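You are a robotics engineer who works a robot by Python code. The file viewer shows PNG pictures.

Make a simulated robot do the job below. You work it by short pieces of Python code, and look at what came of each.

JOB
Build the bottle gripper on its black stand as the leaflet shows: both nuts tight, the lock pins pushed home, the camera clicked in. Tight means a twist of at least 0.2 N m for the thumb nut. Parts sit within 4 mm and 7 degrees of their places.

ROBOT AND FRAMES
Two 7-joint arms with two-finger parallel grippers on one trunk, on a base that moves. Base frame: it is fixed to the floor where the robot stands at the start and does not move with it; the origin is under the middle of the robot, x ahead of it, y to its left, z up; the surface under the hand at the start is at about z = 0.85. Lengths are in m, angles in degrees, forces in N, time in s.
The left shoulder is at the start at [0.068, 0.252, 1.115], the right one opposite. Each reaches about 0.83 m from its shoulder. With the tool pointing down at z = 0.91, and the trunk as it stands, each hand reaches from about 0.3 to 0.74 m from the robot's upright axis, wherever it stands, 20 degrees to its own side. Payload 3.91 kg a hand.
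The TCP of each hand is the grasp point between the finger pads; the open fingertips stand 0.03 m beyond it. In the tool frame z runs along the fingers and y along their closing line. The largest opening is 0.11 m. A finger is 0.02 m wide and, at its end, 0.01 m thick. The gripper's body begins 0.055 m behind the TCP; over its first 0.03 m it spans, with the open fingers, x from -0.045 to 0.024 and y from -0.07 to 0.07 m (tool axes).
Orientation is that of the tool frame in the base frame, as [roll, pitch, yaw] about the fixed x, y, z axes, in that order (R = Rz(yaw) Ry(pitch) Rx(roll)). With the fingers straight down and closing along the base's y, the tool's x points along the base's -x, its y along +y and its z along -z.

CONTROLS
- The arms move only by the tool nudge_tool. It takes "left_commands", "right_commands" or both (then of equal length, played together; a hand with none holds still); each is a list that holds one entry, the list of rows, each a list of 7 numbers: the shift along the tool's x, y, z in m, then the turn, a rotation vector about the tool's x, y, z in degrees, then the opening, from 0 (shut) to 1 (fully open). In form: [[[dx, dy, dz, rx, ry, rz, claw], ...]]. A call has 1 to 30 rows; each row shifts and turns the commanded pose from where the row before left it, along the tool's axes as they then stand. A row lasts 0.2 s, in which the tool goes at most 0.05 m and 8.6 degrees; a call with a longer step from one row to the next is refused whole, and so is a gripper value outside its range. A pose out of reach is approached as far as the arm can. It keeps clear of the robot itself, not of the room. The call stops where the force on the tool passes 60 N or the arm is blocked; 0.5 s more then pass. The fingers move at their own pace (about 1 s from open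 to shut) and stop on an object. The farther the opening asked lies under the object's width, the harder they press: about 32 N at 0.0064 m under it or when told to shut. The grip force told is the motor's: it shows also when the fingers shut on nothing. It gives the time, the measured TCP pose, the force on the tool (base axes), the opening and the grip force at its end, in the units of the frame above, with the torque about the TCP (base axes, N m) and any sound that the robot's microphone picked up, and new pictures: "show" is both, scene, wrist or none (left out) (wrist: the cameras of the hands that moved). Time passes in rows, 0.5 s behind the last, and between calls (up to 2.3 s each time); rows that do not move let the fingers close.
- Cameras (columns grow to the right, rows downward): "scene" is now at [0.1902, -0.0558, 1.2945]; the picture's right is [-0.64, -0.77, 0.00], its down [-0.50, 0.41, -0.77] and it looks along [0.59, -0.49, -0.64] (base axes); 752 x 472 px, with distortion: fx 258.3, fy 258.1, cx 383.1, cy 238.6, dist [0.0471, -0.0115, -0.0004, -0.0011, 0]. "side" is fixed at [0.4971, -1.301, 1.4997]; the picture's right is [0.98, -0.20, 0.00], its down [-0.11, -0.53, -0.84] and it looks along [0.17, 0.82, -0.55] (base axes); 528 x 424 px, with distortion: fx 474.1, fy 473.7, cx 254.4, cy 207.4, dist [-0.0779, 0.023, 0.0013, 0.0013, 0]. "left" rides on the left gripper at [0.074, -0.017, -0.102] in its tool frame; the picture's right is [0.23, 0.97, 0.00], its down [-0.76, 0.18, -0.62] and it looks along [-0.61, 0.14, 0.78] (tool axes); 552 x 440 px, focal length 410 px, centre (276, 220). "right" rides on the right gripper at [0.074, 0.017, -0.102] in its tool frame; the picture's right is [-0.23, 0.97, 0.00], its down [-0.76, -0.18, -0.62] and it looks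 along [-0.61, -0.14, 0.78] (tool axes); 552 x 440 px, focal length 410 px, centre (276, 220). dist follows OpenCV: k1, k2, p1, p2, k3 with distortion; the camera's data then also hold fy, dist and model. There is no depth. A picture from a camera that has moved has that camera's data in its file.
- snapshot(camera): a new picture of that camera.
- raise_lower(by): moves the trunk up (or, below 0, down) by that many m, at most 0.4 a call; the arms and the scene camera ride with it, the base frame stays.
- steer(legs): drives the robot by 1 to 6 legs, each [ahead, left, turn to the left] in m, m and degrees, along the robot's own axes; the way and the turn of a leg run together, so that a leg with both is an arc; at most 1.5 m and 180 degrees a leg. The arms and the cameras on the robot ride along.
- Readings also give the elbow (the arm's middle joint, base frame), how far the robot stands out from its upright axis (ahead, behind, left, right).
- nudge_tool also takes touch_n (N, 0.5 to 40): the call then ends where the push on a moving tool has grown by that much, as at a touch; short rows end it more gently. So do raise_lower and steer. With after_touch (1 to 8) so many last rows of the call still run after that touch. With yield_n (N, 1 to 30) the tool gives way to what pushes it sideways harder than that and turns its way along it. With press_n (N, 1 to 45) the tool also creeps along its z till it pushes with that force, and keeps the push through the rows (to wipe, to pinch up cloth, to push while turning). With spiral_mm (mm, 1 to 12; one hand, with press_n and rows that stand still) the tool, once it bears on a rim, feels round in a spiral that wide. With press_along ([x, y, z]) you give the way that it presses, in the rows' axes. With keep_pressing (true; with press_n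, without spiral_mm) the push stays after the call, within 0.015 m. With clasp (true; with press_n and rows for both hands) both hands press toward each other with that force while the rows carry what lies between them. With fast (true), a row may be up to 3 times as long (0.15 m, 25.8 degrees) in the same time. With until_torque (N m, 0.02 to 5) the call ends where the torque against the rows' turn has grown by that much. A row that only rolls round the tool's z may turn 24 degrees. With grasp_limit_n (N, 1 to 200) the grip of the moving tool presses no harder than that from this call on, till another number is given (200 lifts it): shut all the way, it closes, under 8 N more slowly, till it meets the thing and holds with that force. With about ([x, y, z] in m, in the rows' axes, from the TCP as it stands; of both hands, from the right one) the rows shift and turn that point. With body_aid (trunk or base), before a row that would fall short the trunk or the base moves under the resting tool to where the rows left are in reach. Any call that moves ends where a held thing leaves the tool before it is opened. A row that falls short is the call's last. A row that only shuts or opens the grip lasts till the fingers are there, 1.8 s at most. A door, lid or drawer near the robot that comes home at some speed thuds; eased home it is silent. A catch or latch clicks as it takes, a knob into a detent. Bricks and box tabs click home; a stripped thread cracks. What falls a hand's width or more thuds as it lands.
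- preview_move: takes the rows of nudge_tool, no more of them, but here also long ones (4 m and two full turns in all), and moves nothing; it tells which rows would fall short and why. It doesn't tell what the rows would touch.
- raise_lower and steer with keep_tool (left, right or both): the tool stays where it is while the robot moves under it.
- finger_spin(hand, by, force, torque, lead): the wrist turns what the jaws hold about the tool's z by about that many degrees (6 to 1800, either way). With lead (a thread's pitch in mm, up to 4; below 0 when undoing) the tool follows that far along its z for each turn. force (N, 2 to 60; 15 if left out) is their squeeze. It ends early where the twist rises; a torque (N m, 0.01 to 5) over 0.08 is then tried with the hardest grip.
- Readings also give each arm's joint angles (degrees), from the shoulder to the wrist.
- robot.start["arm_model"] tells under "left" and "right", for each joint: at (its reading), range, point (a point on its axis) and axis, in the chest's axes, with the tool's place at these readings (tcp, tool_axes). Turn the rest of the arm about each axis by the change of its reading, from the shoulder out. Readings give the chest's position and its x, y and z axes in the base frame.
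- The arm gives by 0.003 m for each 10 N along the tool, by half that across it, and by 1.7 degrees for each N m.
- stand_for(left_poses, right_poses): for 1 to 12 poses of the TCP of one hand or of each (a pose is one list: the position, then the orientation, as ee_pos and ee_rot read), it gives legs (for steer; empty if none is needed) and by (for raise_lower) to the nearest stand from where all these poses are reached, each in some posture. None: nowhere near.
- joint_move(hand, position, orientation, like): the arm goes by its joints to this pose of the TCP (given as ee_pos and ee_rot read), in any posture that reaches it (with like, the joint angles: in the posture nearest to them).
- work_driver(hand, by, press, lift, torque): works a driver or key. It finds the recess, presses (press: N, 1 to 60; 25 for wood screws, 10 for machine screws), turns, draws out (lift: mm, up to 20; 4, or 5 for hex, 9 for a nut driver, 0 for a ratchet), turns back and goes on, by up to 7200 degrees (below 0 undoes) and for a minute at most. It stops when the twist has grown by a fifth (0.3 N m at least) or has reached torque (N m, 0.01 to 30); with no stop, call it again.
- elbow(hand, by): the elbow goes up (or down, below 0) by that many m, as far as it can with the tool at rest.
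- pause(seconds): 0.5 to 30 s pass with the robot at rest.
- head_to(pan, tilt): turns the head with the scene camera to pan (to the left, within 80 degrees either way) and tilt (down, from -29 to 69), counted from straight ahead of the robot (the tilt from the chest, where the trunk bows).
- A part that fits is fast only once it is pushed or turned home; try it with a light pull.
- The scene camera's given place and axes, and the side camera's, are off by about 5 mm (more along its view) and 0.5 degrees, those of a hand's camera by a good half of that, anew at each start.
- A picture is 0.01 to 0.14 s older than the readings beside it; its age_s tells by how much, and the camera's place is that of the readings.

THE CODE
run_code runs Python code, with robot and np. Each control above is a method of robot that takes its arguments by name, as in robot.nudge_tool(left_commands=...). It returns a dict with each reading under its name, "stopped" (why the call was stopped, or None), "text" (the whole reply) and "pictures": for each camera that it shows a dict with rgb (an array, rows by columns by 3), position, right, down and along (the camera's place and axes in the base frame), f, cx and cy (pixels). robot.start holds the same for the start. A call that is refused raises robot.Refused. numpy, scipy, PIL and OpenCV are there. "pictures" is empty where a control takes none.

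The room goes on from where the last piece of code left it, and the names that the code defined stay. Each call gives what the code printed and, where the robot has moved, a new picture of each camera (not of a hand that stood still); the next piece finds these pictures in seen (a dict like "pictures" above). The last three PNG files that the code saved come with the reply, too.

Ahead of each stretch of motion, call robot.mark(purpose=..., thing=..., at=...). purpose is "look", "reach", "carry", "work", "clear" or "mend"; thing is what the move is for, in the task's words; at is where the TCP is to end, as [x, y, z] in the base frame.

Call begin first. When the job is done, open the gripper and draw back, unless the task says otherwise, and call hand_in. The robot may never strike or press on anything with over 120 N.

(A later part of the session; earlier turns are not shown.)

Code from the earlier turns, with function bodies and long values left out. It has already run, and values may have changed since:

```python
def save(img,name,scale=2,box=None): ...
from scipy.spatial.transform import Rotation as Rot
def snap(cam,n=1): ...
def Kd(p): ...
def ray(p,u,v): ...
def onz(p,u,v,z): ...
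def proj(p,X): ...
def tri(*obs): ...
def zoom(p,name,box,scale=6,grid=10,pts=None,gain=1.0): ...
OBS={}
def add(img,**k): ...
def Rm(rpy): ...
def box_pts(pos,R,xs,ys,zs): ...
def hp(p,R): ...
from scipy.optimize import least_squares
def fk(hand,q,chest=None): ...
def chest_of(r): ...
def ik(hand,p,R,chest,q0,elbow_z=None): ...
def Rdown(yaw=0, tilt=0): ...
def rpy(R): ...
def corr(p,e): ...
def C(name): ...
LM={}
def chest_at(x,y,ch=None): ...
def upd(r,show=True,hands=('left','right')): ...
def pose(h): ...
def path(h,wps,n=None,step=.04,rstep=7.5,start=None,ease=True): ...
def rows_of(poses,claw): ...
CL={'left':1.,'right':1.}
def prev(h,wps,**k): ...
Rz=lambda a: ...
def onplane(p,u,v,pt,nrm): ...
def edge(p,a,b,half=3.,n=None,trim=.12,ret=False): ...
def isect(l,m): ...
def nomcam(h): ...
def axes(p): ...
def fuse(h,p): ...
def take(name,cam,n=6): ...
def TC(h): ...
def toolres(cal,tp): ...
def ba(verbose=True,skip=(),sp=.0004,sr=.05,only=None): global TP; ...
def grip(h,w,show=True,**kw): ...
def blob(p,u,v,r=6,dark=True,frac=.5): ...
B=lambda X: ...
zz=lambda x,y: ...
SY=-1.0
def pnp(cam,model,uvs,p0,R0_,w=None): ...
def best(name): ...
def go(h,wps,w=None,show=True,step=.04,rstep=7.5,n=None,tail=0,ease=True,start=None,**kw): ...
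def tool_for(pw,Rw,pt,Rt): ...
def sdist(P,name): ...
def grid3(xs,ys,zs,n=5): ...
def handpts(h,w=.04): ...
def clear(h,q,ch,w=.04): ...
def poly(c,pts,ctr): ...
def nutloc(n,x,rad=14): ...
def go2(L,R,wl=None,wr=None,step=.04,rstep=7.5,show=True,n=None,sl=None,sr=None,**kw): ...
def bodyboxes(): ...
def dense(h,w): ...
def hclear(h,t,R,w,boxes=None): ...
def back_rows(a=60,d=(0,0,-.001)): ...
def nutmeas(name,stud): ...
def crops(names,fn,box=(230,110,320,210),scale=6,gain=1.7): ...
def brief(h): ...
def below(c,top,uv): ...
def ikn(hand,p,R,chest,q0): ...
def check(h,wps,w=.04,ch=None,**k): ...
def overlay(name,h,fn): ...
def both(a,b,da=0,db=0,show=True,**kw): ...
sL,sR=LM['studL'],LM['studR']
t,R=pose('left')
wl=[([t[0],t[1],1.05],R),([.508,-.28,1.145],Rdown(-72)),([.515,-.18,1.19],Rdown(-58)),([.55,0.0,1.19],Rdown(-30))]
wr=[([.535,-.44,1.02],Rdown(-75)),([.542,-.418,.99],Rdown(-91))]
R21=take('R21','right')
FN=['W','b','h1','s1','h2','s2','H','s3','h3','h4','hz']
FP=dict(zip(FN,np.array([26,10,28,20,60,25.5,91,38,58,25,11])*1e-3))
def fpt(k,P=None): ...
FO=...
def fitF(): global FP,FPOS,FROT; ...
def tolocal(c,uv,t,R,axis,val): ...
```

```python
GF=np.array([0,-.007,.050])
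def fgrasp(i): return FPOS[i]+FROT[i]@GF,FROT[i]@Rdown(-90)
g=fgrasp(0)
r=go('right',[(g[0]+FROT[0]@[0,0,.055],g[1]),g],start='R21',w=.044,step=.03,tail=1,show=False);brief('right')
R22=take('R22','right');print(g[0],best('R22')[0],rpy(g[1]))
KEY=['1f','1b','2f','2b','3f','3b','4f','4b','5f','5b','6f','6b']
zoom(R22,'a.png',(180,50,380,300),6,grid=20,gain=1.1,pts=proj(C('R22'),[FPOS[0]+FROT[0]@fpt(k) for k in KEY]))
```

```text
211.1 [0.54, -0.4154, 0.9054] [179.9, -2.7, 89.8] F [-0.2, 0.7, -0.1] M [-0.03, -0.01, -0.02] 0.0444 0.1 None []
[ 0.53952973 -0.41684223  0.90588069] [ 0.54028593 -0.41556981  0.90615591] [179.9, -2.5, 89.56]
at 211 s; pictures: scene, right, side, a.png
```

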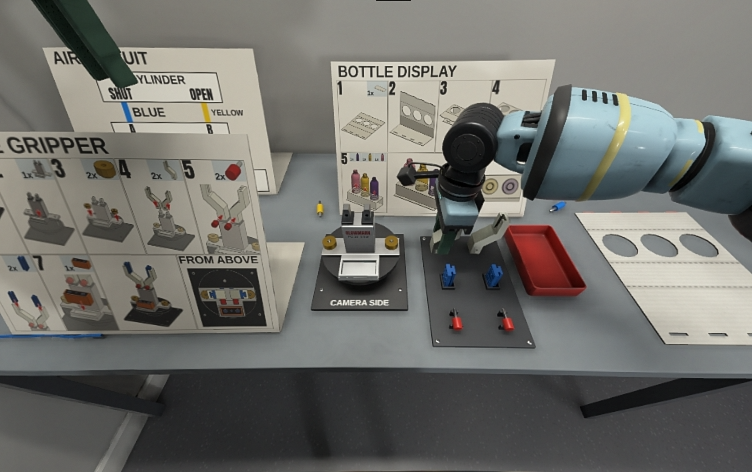

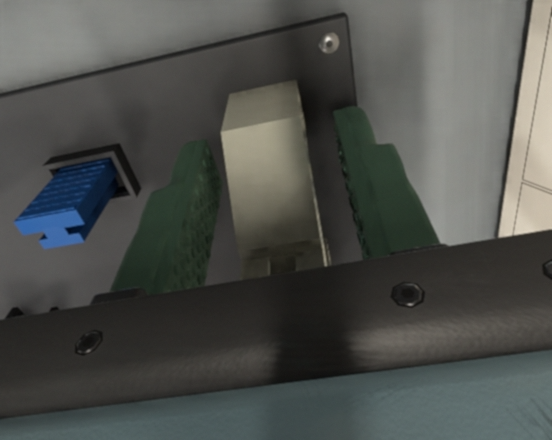

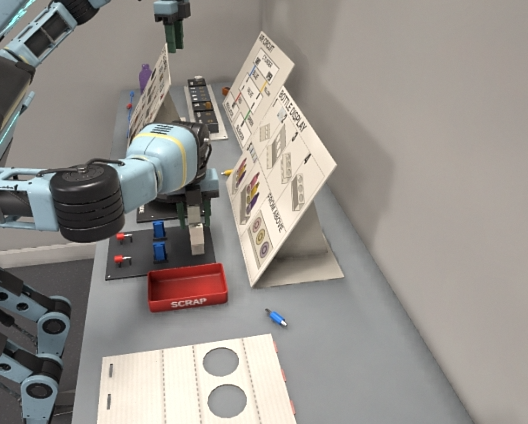

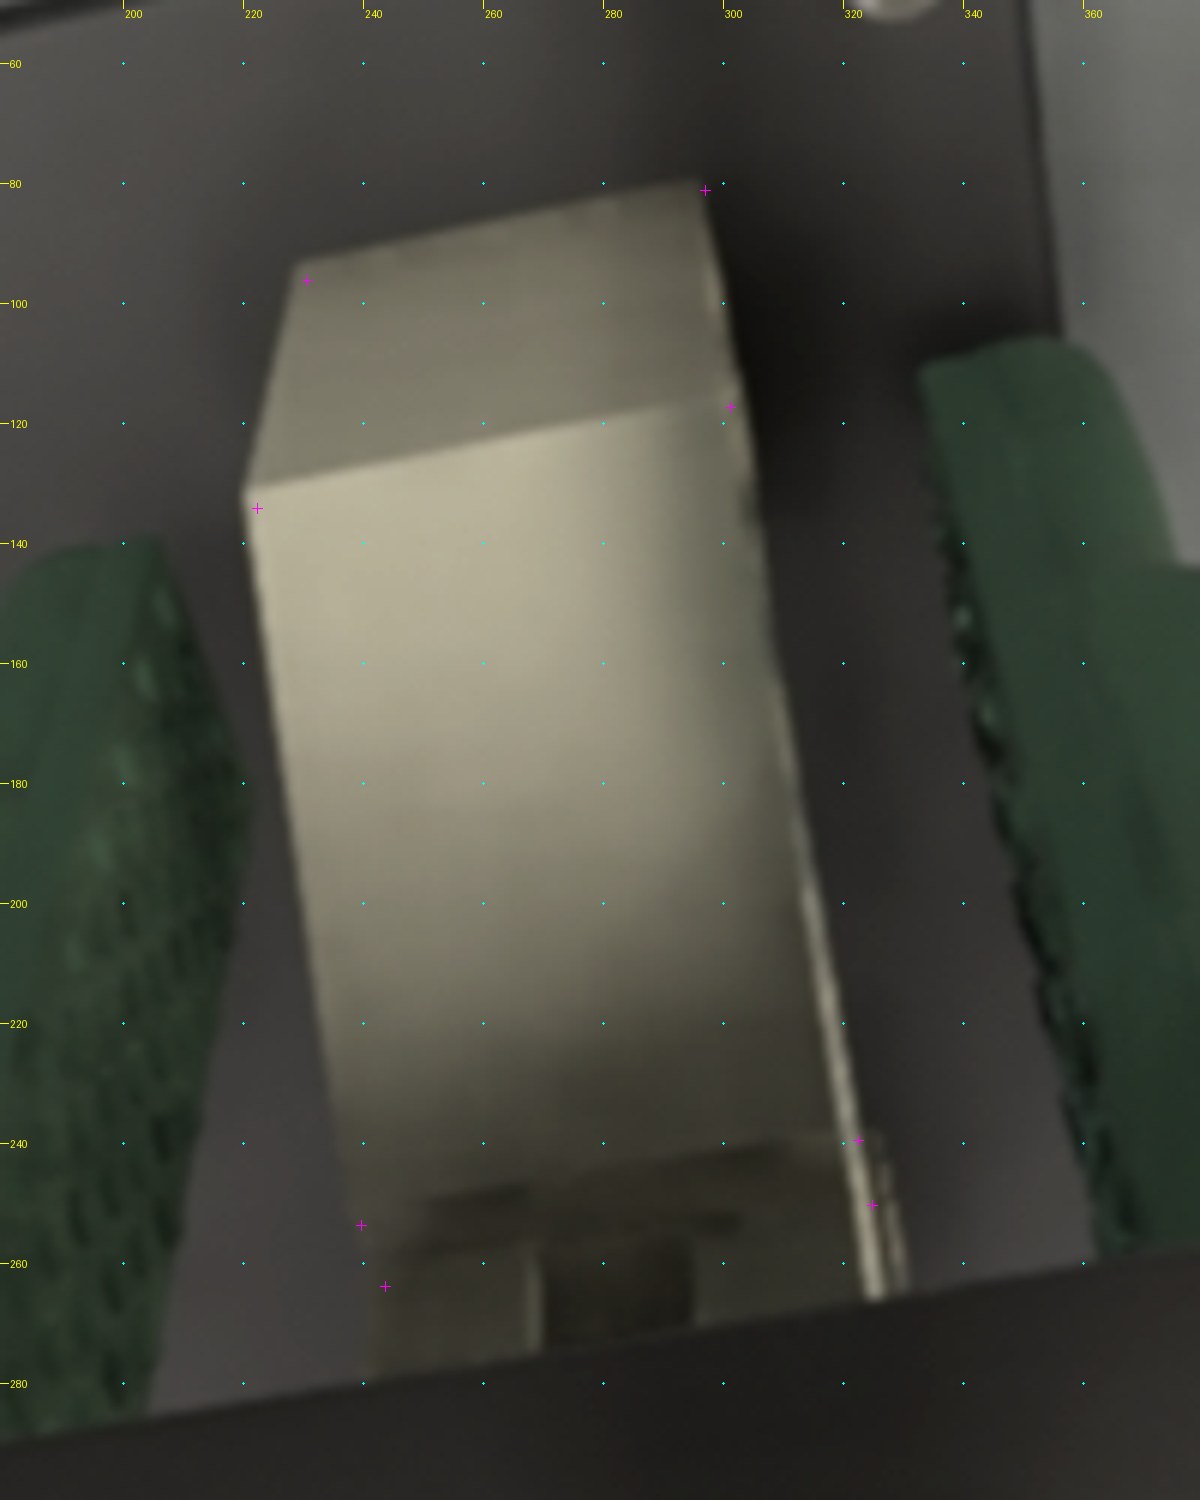

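```python
zoom(R22,'b.png',(300,15,360,70),10,gain=1.3)
FO.append(('R22',0,{'1f':(228.6,93.3),'1b':(296.0,78.8),'2f':(219.8,131.3),'2b':(301.3,114.8)}))
r=grip('right',0,False);brief('right')
R23=take('R23','right')
t,R=best('R23')
sc=(sL+sR)/2;BZ=.908
def tang(s,z): return np.r_[sc[:2],BZ+z]+Rz(SY)@[0,.016*s,0]
ft=R.T@(FPOS[0]-t);fR=R.T@FROT[0];print(ft,rpy(fR))
T=tool_for(tang(-1,.0975+.025),Rz(SY),ft,Rdown(-90).T)
robot.mark(purpose="carry",thing="first gripper finger",at=[float(T[0][0]),float(T[0][1]),1.035])
r=go('right',[(t-R[:,2]*.03,R)],start='R23',step=.012,show=False,n=3,ease=False);brief('right')
if r['stopped'] is None:
    wps=[([.538,-.415,.99],T[1]),([.525,-.37,1.07],T[1]),(T[0]+[0,-.02,.006],T[1]),T]
    check('right',wps)
    r=go('right',wps,tail=1)
R24=take('R24','right');t,R=best('R24')
JC=[tang(s,.0768)+Rz(SY)@[x*.0125,y*.0093,0] for s in(-1,1) for x in(-1,1) for y in(-1,1)]
TT=[tang(s,.0975)+Rz(SY)@[x*.007,y*.004,0] for s in(-1,1) for x in(-1,1) for y in(-1,1)]
zoom(R24,'a.png',(180,0,380,280),6,grid=20,gain=1.3,pts=proj(C('R24'),[t+R@(ft+fR@fpt(k)) for k in KEY]+JC+TT))
```

```text
211.9 [0.5398, -0.4155, 0.9055] [-180.0, -2.7, 89.8] F [-2.7, 0.0, -0.1] M [-0.01, 0.1, 0.02] 0.0255 32.2 None []
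[ 0.00564036 -0.00038157  0.05036318] [179.8, 0.18, 90.2]
212.9 [0.5405, -0.4194, 0.9361] [-180.0, -2.7, 89.8] F [0.2, -0.2, 0.0] M [0.01, 0.01, 0.01] 0.0254 31.5 None []
[136.4   6.1 -87.5  77.1 106.5 -98.1 163. ] 0 [ 0.387 -0.56   1.219] {'upper': (0.313, 'disp', (0.54, -0.419, 0.955)), 'elbow': (0.291, 'disp', (0.54, -0.419, 0.955)), 'fore': (0.167, 'grip', (0.507, -0.281, 1.081)), 'bulge': (0.19, 'disp', (0.54, -0.419, 0.955)), 'wrist': (0.126, 'grip', (0.507, -0.281, 1.081)), 'hand': (0.082, 'grip', (0.507, -0.281, 1.081))}
time: 214.9
right_ee_pos: [0.5075, -0.2792, 1.0783]
right_ee_rot: [179.9, 0.1, 88.8]
right_ft_force: [-0.4, 0.4, 0.2]
right_moment: [0.01, 0.0, -0.02]
right_grip_width: 0.0254
right_finger_force: 32.3
right_joint angles: [137.3, 5.8, -89.1, 77.1, 107.5, -96.8, 163.2]
right_elbow: [0.3864, -0.5594, 1.224]
right joints allow a turn about the tool's z of: [10.0, -330.0]
trunk travel left (down, up): [-0.38, 0.134]
robot x, y, heading: [0.0014, -0.2995, -0.5]
chest position: [0.054, -0.2998, 1.1258]
at 215 s; pictures: scene, right, side, b.png, a.png
```

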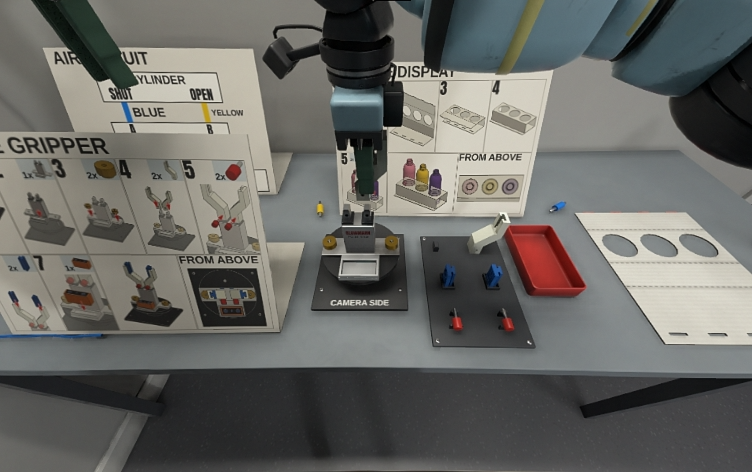

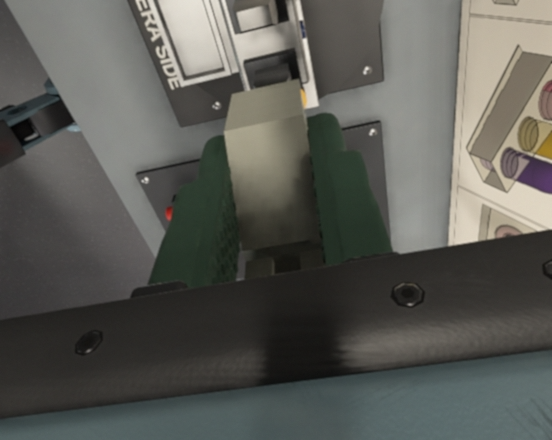

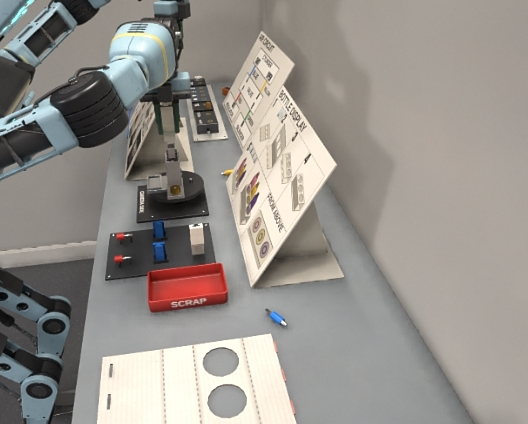

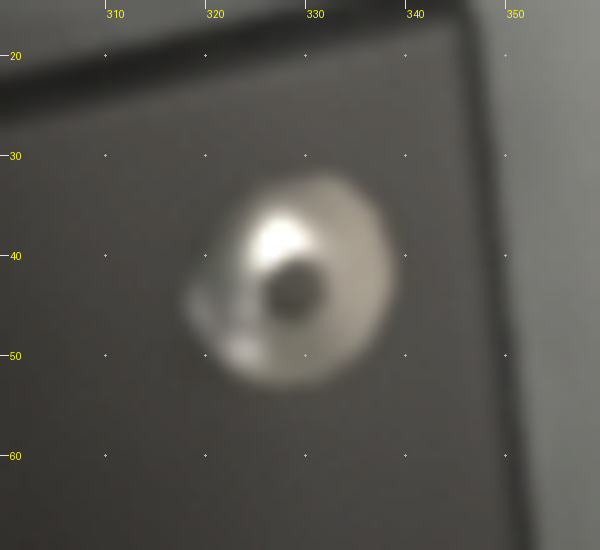

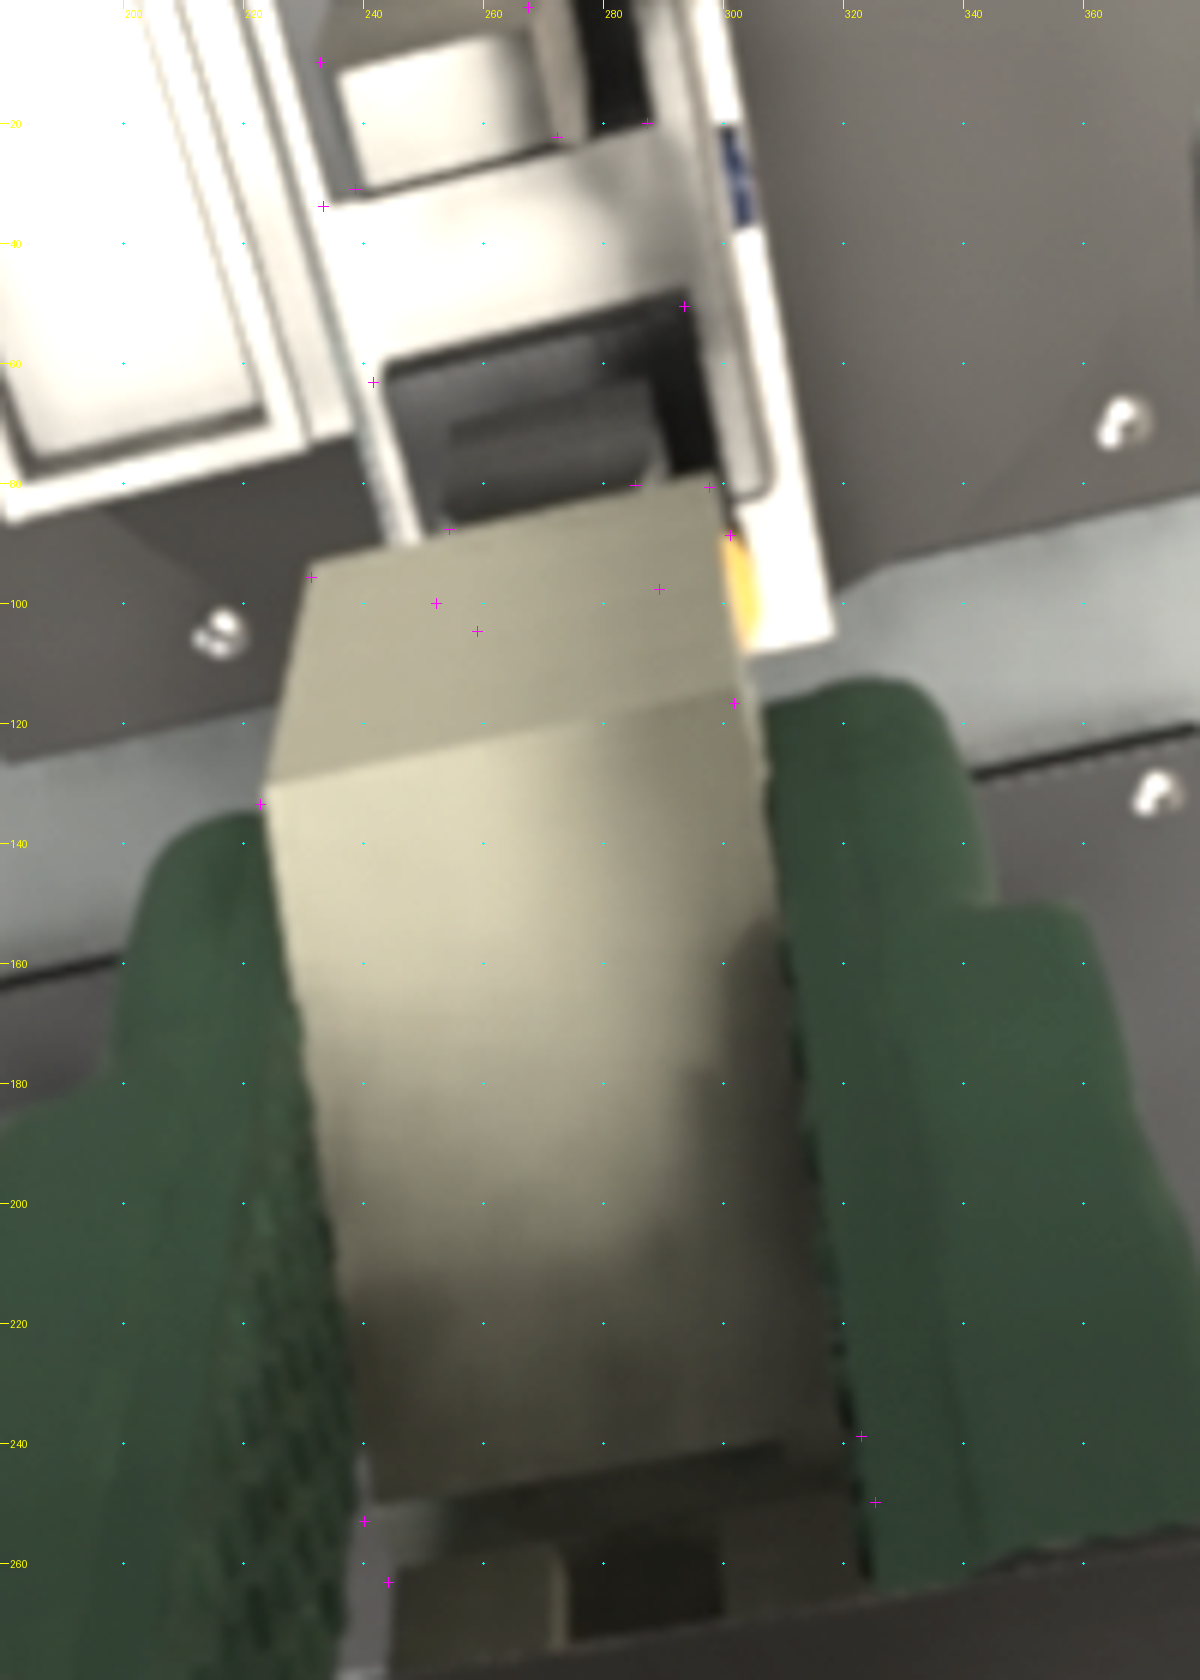

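```python
add('R24',sB=(216.3,105.2),sD=(367.0,70.0),tC=(372.7,131.7));add('R22',tC=(328.6,42.7));ba(False);fitF()
sL,sR=LM['studL'],LM['studR']
c=C('R24');J=np.array([onz(c,*uv,BZ+.0768) for uv in[(235.3,34.0),(289.0,20.2),(243.3,62.8),(295.2,50)]]);print(J.round(4),J.mean(0),(sL+sR)/2,onz(c,254,17.5,BZ+.0975))
t,R=best('R23');ft=R.T@(FPOS[0]-t);print('ft from tray',ft)
o={'1f':(231.0,93.5),'1b':(298.5,78.3),'2f':(223.5,130.7),'2b':(304.8,113.5),'3f':(241.7,250.3),'4f':(245.2,260.8)}
ft,fR=pnp(TC('right'),[fpt(k) for k in o],list(o.values()),np.array([ft[0],0,ft[2]]),Rdown(-90).T,w=np.array([200,1000,700,150,40,150]));print(ft,rpy(fR))
sc=(J.mean(0)*2+(sL+sR)/2)/3
T=tool_for(tang(-1,.0975+.003),Rz(SY),ft,fR);print(T[0],rpy(T[1]))
r=go('right',[T],start='R24',step=.012,tail=1,show=False);brief('right')
R25=take('R25','right');t,R=best('R25');print(t+R@ft,tang(-1,.1005),rpy(R@fR))
JC=[tang(s,.0768)+Rz(SY)@[x*.0125,y*.0093,0] for s in(-1,1) for x in(-1,1) for y in(-1,1)]
TT=[tang(s,.0975)+Rz(SY)@[x*.007,y*.004,0] for s in(-1,1) for x in(-1,1) for y in(-1,1)]
zoom(R25,'a.png',(180,0,400,170),7,grid=20,gain=1.1,pts=proj(C('R25'),[t+R@(ft+fR@fpt(k)) for k in KEY]+JC+TT+[LM[k] for k in('sB','sD','tC')]))
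```

```text
R21 0 [[0.2, -0.2], [0.3, -0.5], [0.1, -0.2], [-0.9, -0.2], [0.3, -0.4], [1.3, 0.2], [0.6, 0.4], [0.6, 0.5], [1.4, 0.2], [0.6, 0.1], [0.8, 0.3]]
R20 1 [[-0.2, -0.4], [0.1, -0.4], [-0.4, -0.2], [-0.5, 0.3], [-0.2, 0.4], [0.1, -0.0], [0.2, -0.3], [-0.1, 0.3], [-0.3, 0.9], [0.8, -0.4]]
R20 0 [[-0.1, -0.3], [-0.4, -0.9], [0.4, -0.9], [-0.2, -0.6], [0.6, -1.1], [-0.1, -0.7], [-0.1, -0.8]]
R0 0 [[-0.0, -0.1], [0.3, -0.6], [1.0, -0.3], [0.0, 0.4], [0.4, -0.4], [0.4, 0.3], [0.7, -0.1]]
R0 1 [[0.5, 0.1], [-0.2, -0.0], [0.5, -0.4], [0.2, 0.4], [0.0, 0.2]]
S2 0 [[-0.1, 0.0]]
S2 1 [[-0.0, -0.1]]
S1 0 [[0.1, 0.2]]
S0 0 [[0.4, 0.0]]
R22 0 [[0.4, 0.8], [-0.0, 0.2], [0.7, 0.6], [-1.2, 0.1]]
{'W': 26.3, 'b': 9.8, 'h1': 31.9, 's1': 17.8, 'h2': 60.3, 's2': 22.4, 'H': 91.8, 's3': 35.1, 'h3': 50.3, 'h4': 23.1, 'hz': 11.5}
[ 0.5397 -0.4076  0.856 ] [2.54, -0.02, -0.6]
[ 0.5389 -0.4858  0.856 ] [2.25, -0.09, -0.99]
[[ 0.4954 -0.2525  0.9848]
 [ 0.5203 -0.253   0.9848]
 [ 0.4951 -0.2657  0.9848]
 [ 0.5201 -0.2661  0.9848]] [ 0.5077305  -0.25930037  0.9848    ] [ 0.50754435 -0.25918467  0.92277207] [ 0.50756666 -0.24379291  1.0055    ]
ft from tray [ 0.00571437 -0.00034062  0.05057497]
res [ 0.8 -0.1  0.2 -0.2  0.3 -0.1 -1.4 -0.3 -0.1  0.4  0.4  0.3  0.1  0.
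  0.2  0.3 -0.3  0.5]
[6.22176337e-03 4.79036610e-05 5.08922347e-02] [179.55, -0.12, 90.19]
[ 0.50713856 -0.2818756   1.05934186] [179.88, -0.45, 89.19]
215.7 [0.5081, -0.283, 1.0602] [179.7, -0.5, 89.4] F [-0.7, -0.3, 0.6] M [-0.02, -0.02, 0.02] 0.0254 32.1 None []
[ 0.50803236 -0.27604825  1.00924118] [ 0.50738921 -0.27525937  1.0085    ] [0.08, -0.14, -0.83]
at 216 s; pictures: scene, right, side, a.png
```

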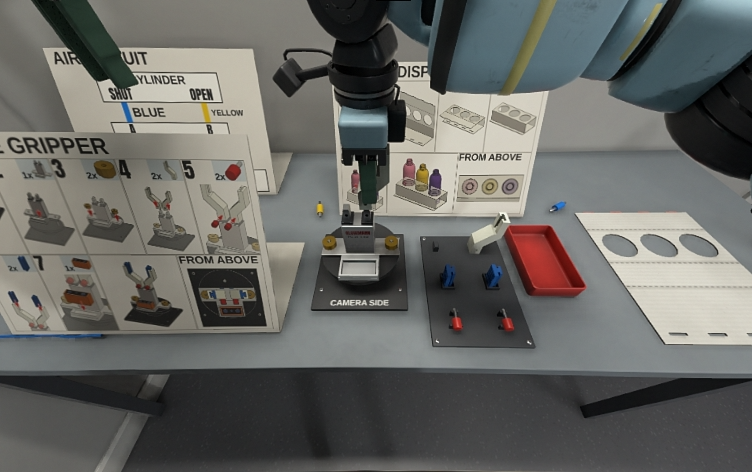

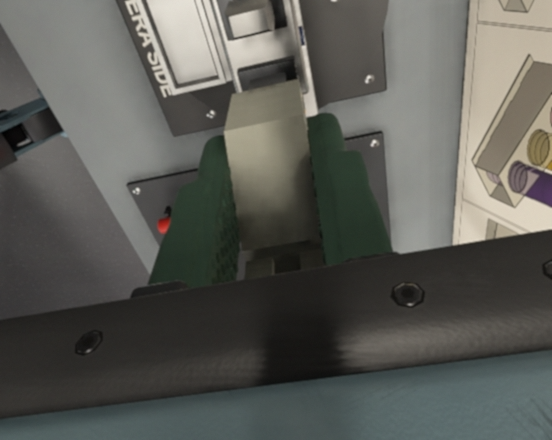

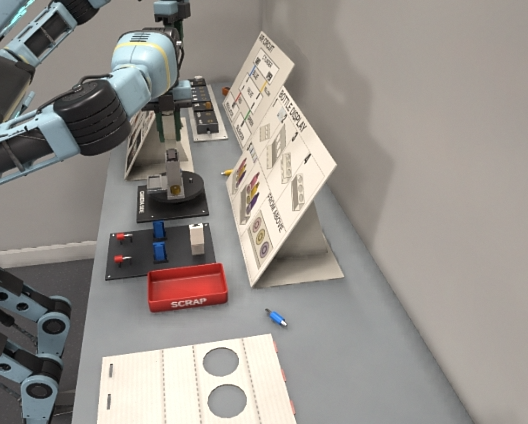

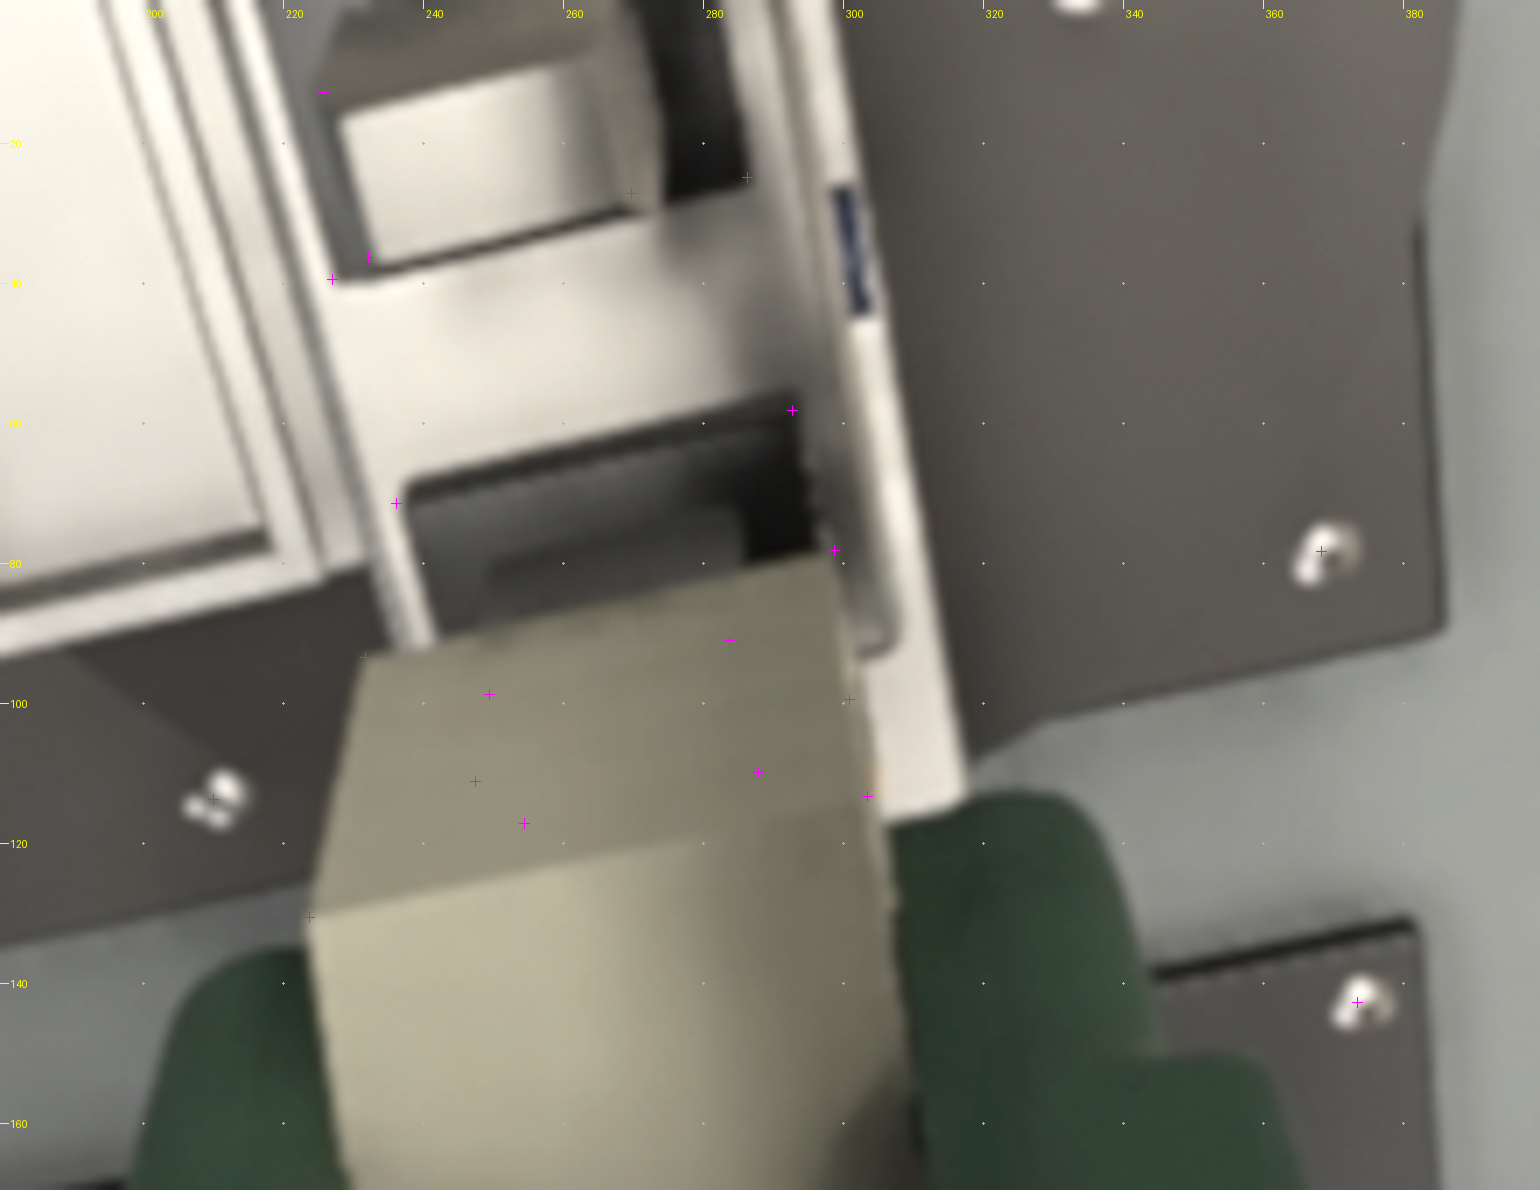

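```python
s0=best('R25');p=s0[0]+[-.0003,.0005,0]
poses=[s0]+[(np.r_[p[:2],z],T[1]) for z in(1.0595,1.059,1.057,1.055,1.053,1.050,1.046,1.042,1.039,1.036,1.034,1.032)]
r=upd(robot.nudge_tool(right_commands=[rows_of(poses,0.)],touch_n=7),hands=('right',))
R26=take('R26','right');t,R=best('R26');print(t+R@ft,tang(-1,.0768),rpy(R@fR))
zoom(R26,'a.png',(180,0,400,170),7,grid=20,gain=1.1,pts=proj(C('R26'),[t+R@(ft+fR@fpt(k)) for k in KEY]+JC+TT+[LM[k] for k in('sB','sD','tC')]))
```

```text
time: 218.3
right_ee_pos: [0.5079, -0.2821, 1.0333]
right_ee_rot: [-179.8, -0.2, 88.9]
right_ft_force: [-2.4, -4.1, 4.2]
right_moment: [-0.11, 0.06, 0.05]
right_grip_width: 0.0254
right_finger_force: 32.0
right_joint angles: [132.9, 7.3, -90.9, 80.9, 104.2, -93.1, 164.4]
right_elbow: [0.3942, -0.5691, 1.2009]
right joints allow a turn about the tool's z of: [10.0, -330.0]
trunk travel left (down, up): [-0.38, 0.134]
robot x, y, heading: [0.0013, -0.2995, -0.5]
chest position: [0.0533, -0.3002, 1.1259]
[ 0.50729968 -0.27586512  0.98226876] [ 0.50738921 -0.27525937  0.9848    ] [-0.23, 0.3, -1.28]
at 218 s; pictures: scene, right, side, a.png
```

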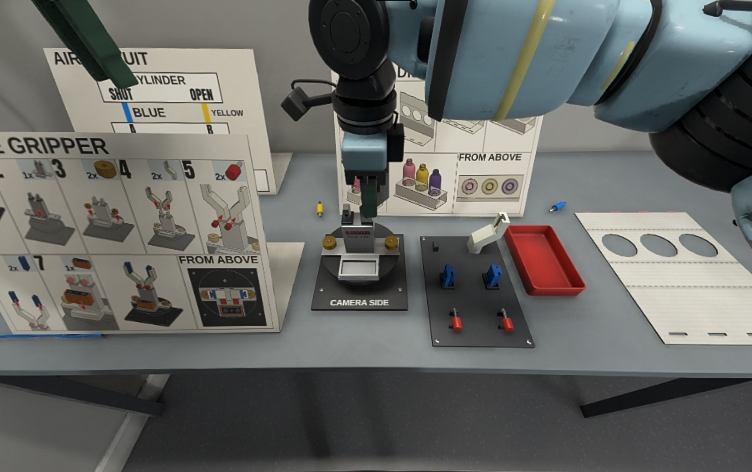

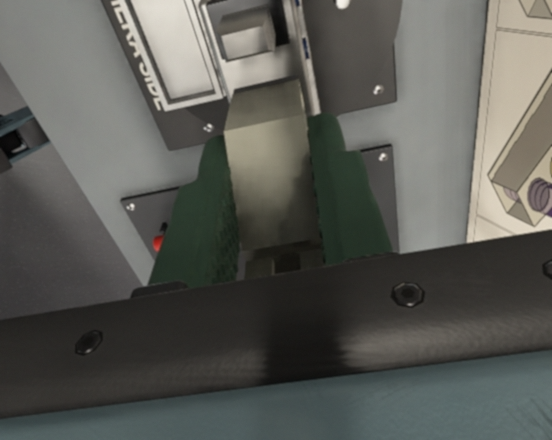

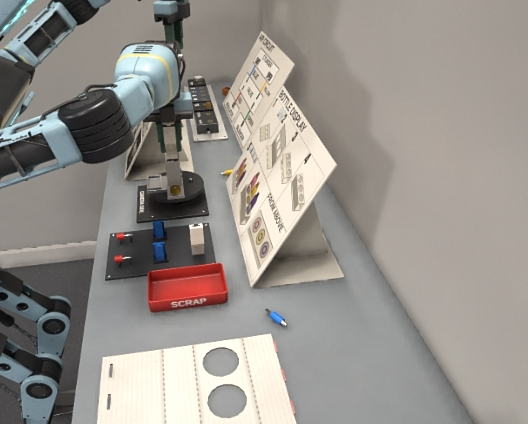

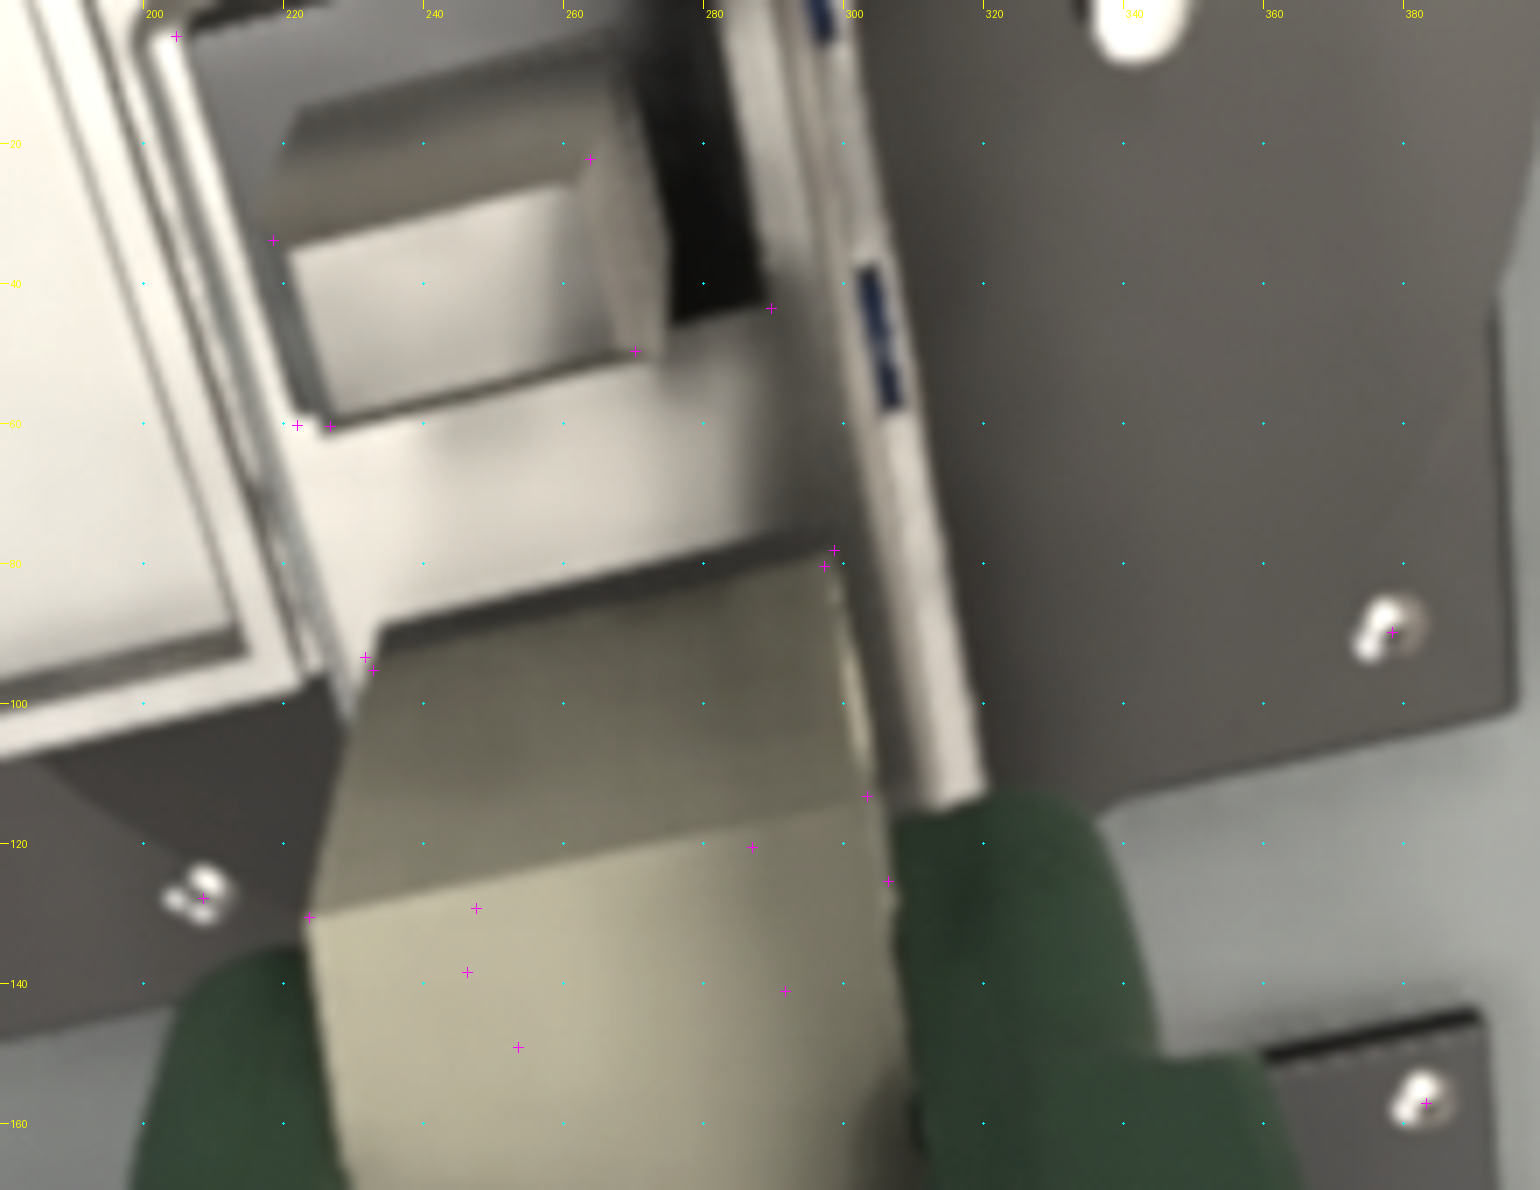

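```python
robot.mark(purpose="work",thing="first gripper finger",at=[.5076,-.2825,1.033])
d=R.T@np.array([-.0003,-.0005,0])
r=upd(robot.nudge_tool(right_commands=[[[*map(float,d),0,0,0,0]]+[[0]*7]*3],press_n=12),hands=('right',))
R27=take('R27','right');t,R=best('R27');print(t+R@ft,tang(-1,.0768),rpy(R@fR))
crops(['R26','R27'],'a.png',box=(200,10,330,150),scale=7,gain=1.2)
```

```text
time: 219.3
right_ee_pos: [0.5077, -0.2823, 1.0332]
right_ee_rot: [179.8, -0.3, 88.9]
right_ft_force: [-0.1, -3.0, 13.4]
right_mean force: [-1.74, -3.57, 10.7]
right_moment: [-0.01, 0.04, 0.02]
right_grip_width: 0.0254
right_finger_force: 31.5
right_joint angles: [132.8, 7.6, -90.8, 81.3, 103.9, -92.8, 164.7]
right_elbow: [0.3912, -0.5695, 1.1996]
right joints allow a turn about the tool's z of: [10.0, -330.0]
trunk travel left (down, up): [-0.38, 0.134]
robot x, y, heading: [0.0013, -0.2995, -0.5]
chest position: [0.0529, -0.3012, 1.1264]
[ 0.50760467 -0.27576444  0.98247588] [ 0.50738921 -0.27525937  0.9848    ] [-0.06, -0.05, -1.33]
at 219 s; pictures: scene, side, a.png
```

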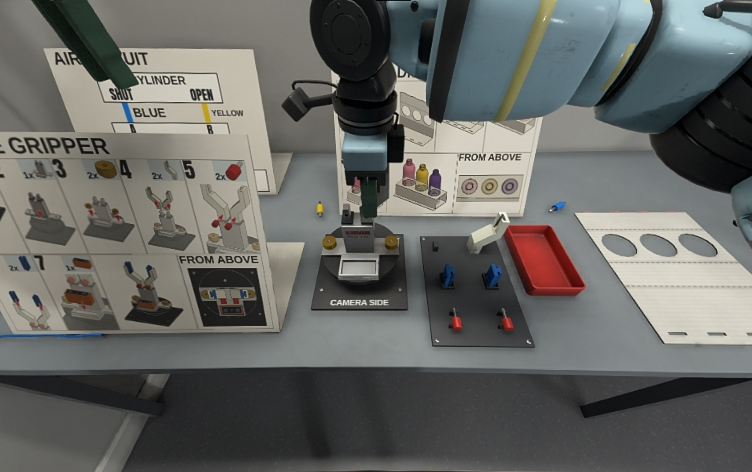

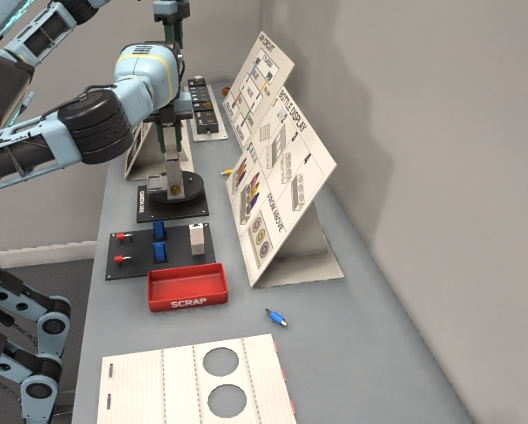

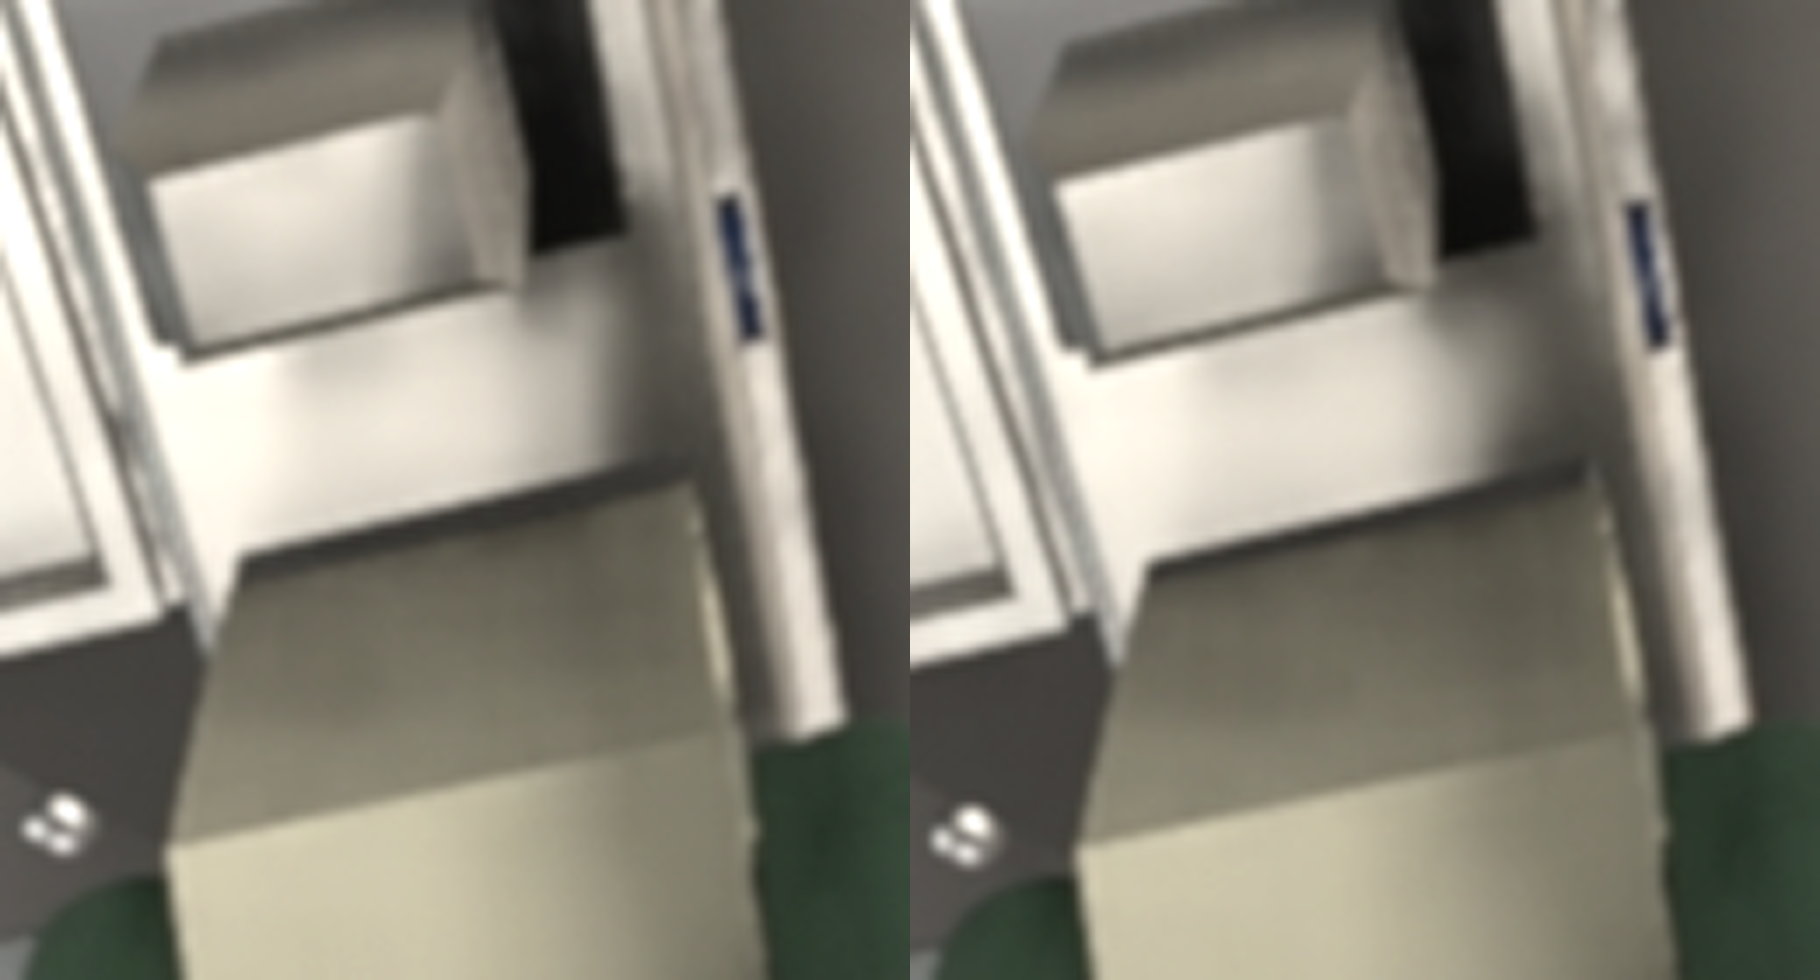

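```python
robot.mark(purpose="clear",thing="first gripper finger",at=[.508,-.30,1.11])
r=grip('right',.046,False);brief('right')
g=fgrasp(1)
wps=[([.5077,-.286,1.085],Rdown(-91)),([.509,-.35,1.11],Rdown(-91)),([.535,-.47,1.04],g[1]),(g[0]+FROT[1]@[0,0,.075],g[1]),g]
robot.mark(purpose="reach",thing="second gripper finger",at=[float(a) for a in g[0]])
r=go('right',wps,start='R27',tail=1,show=False);brief('right')
R28=take('R28','right');S7=take('S7','scene');print(g[0],best('R28')[0],rpy(g[1]))
zoom(R28,'a.png',(180,50,380,300),5,grid=20,gain=1.1,pts=proj(C('R28'),[FPOS[1]+FROT[1]@fpt(k) for k in KEY]))
zoom(S7,'b.png',(310,140,420,290),9,gain=1.2,pts=proj(C('S7'),[tang(-1,.076)+Rz(SY)@fpt(k) for k in ['1f','2f','3f','5f','6f','7f','8f','9f','hf']]))
```

```text
220.8 [0.5079, -0.2823, 1.0334] [-179.9, -0.2, 88.9] F [-0.7, 0.1, 0.1] M [0.02, -0.06, -0.03] 0.0464 0.1 None []
223.6 [0.54, -0.4943, 0.9005] [-179.9, -2.0, 89.0] F [0.8, 0.5, -1.1] M [0.03, -0.01, 0.03] 0.0464 0.1 None []
[ 0.53865046 -0.49474812  0.90567817] [ 0.5402246  -0.49451086  0.89996925] [179.91, -2.25, 89.02]
at 224 s; pictures: scene, right, side, a.png, b.png
```

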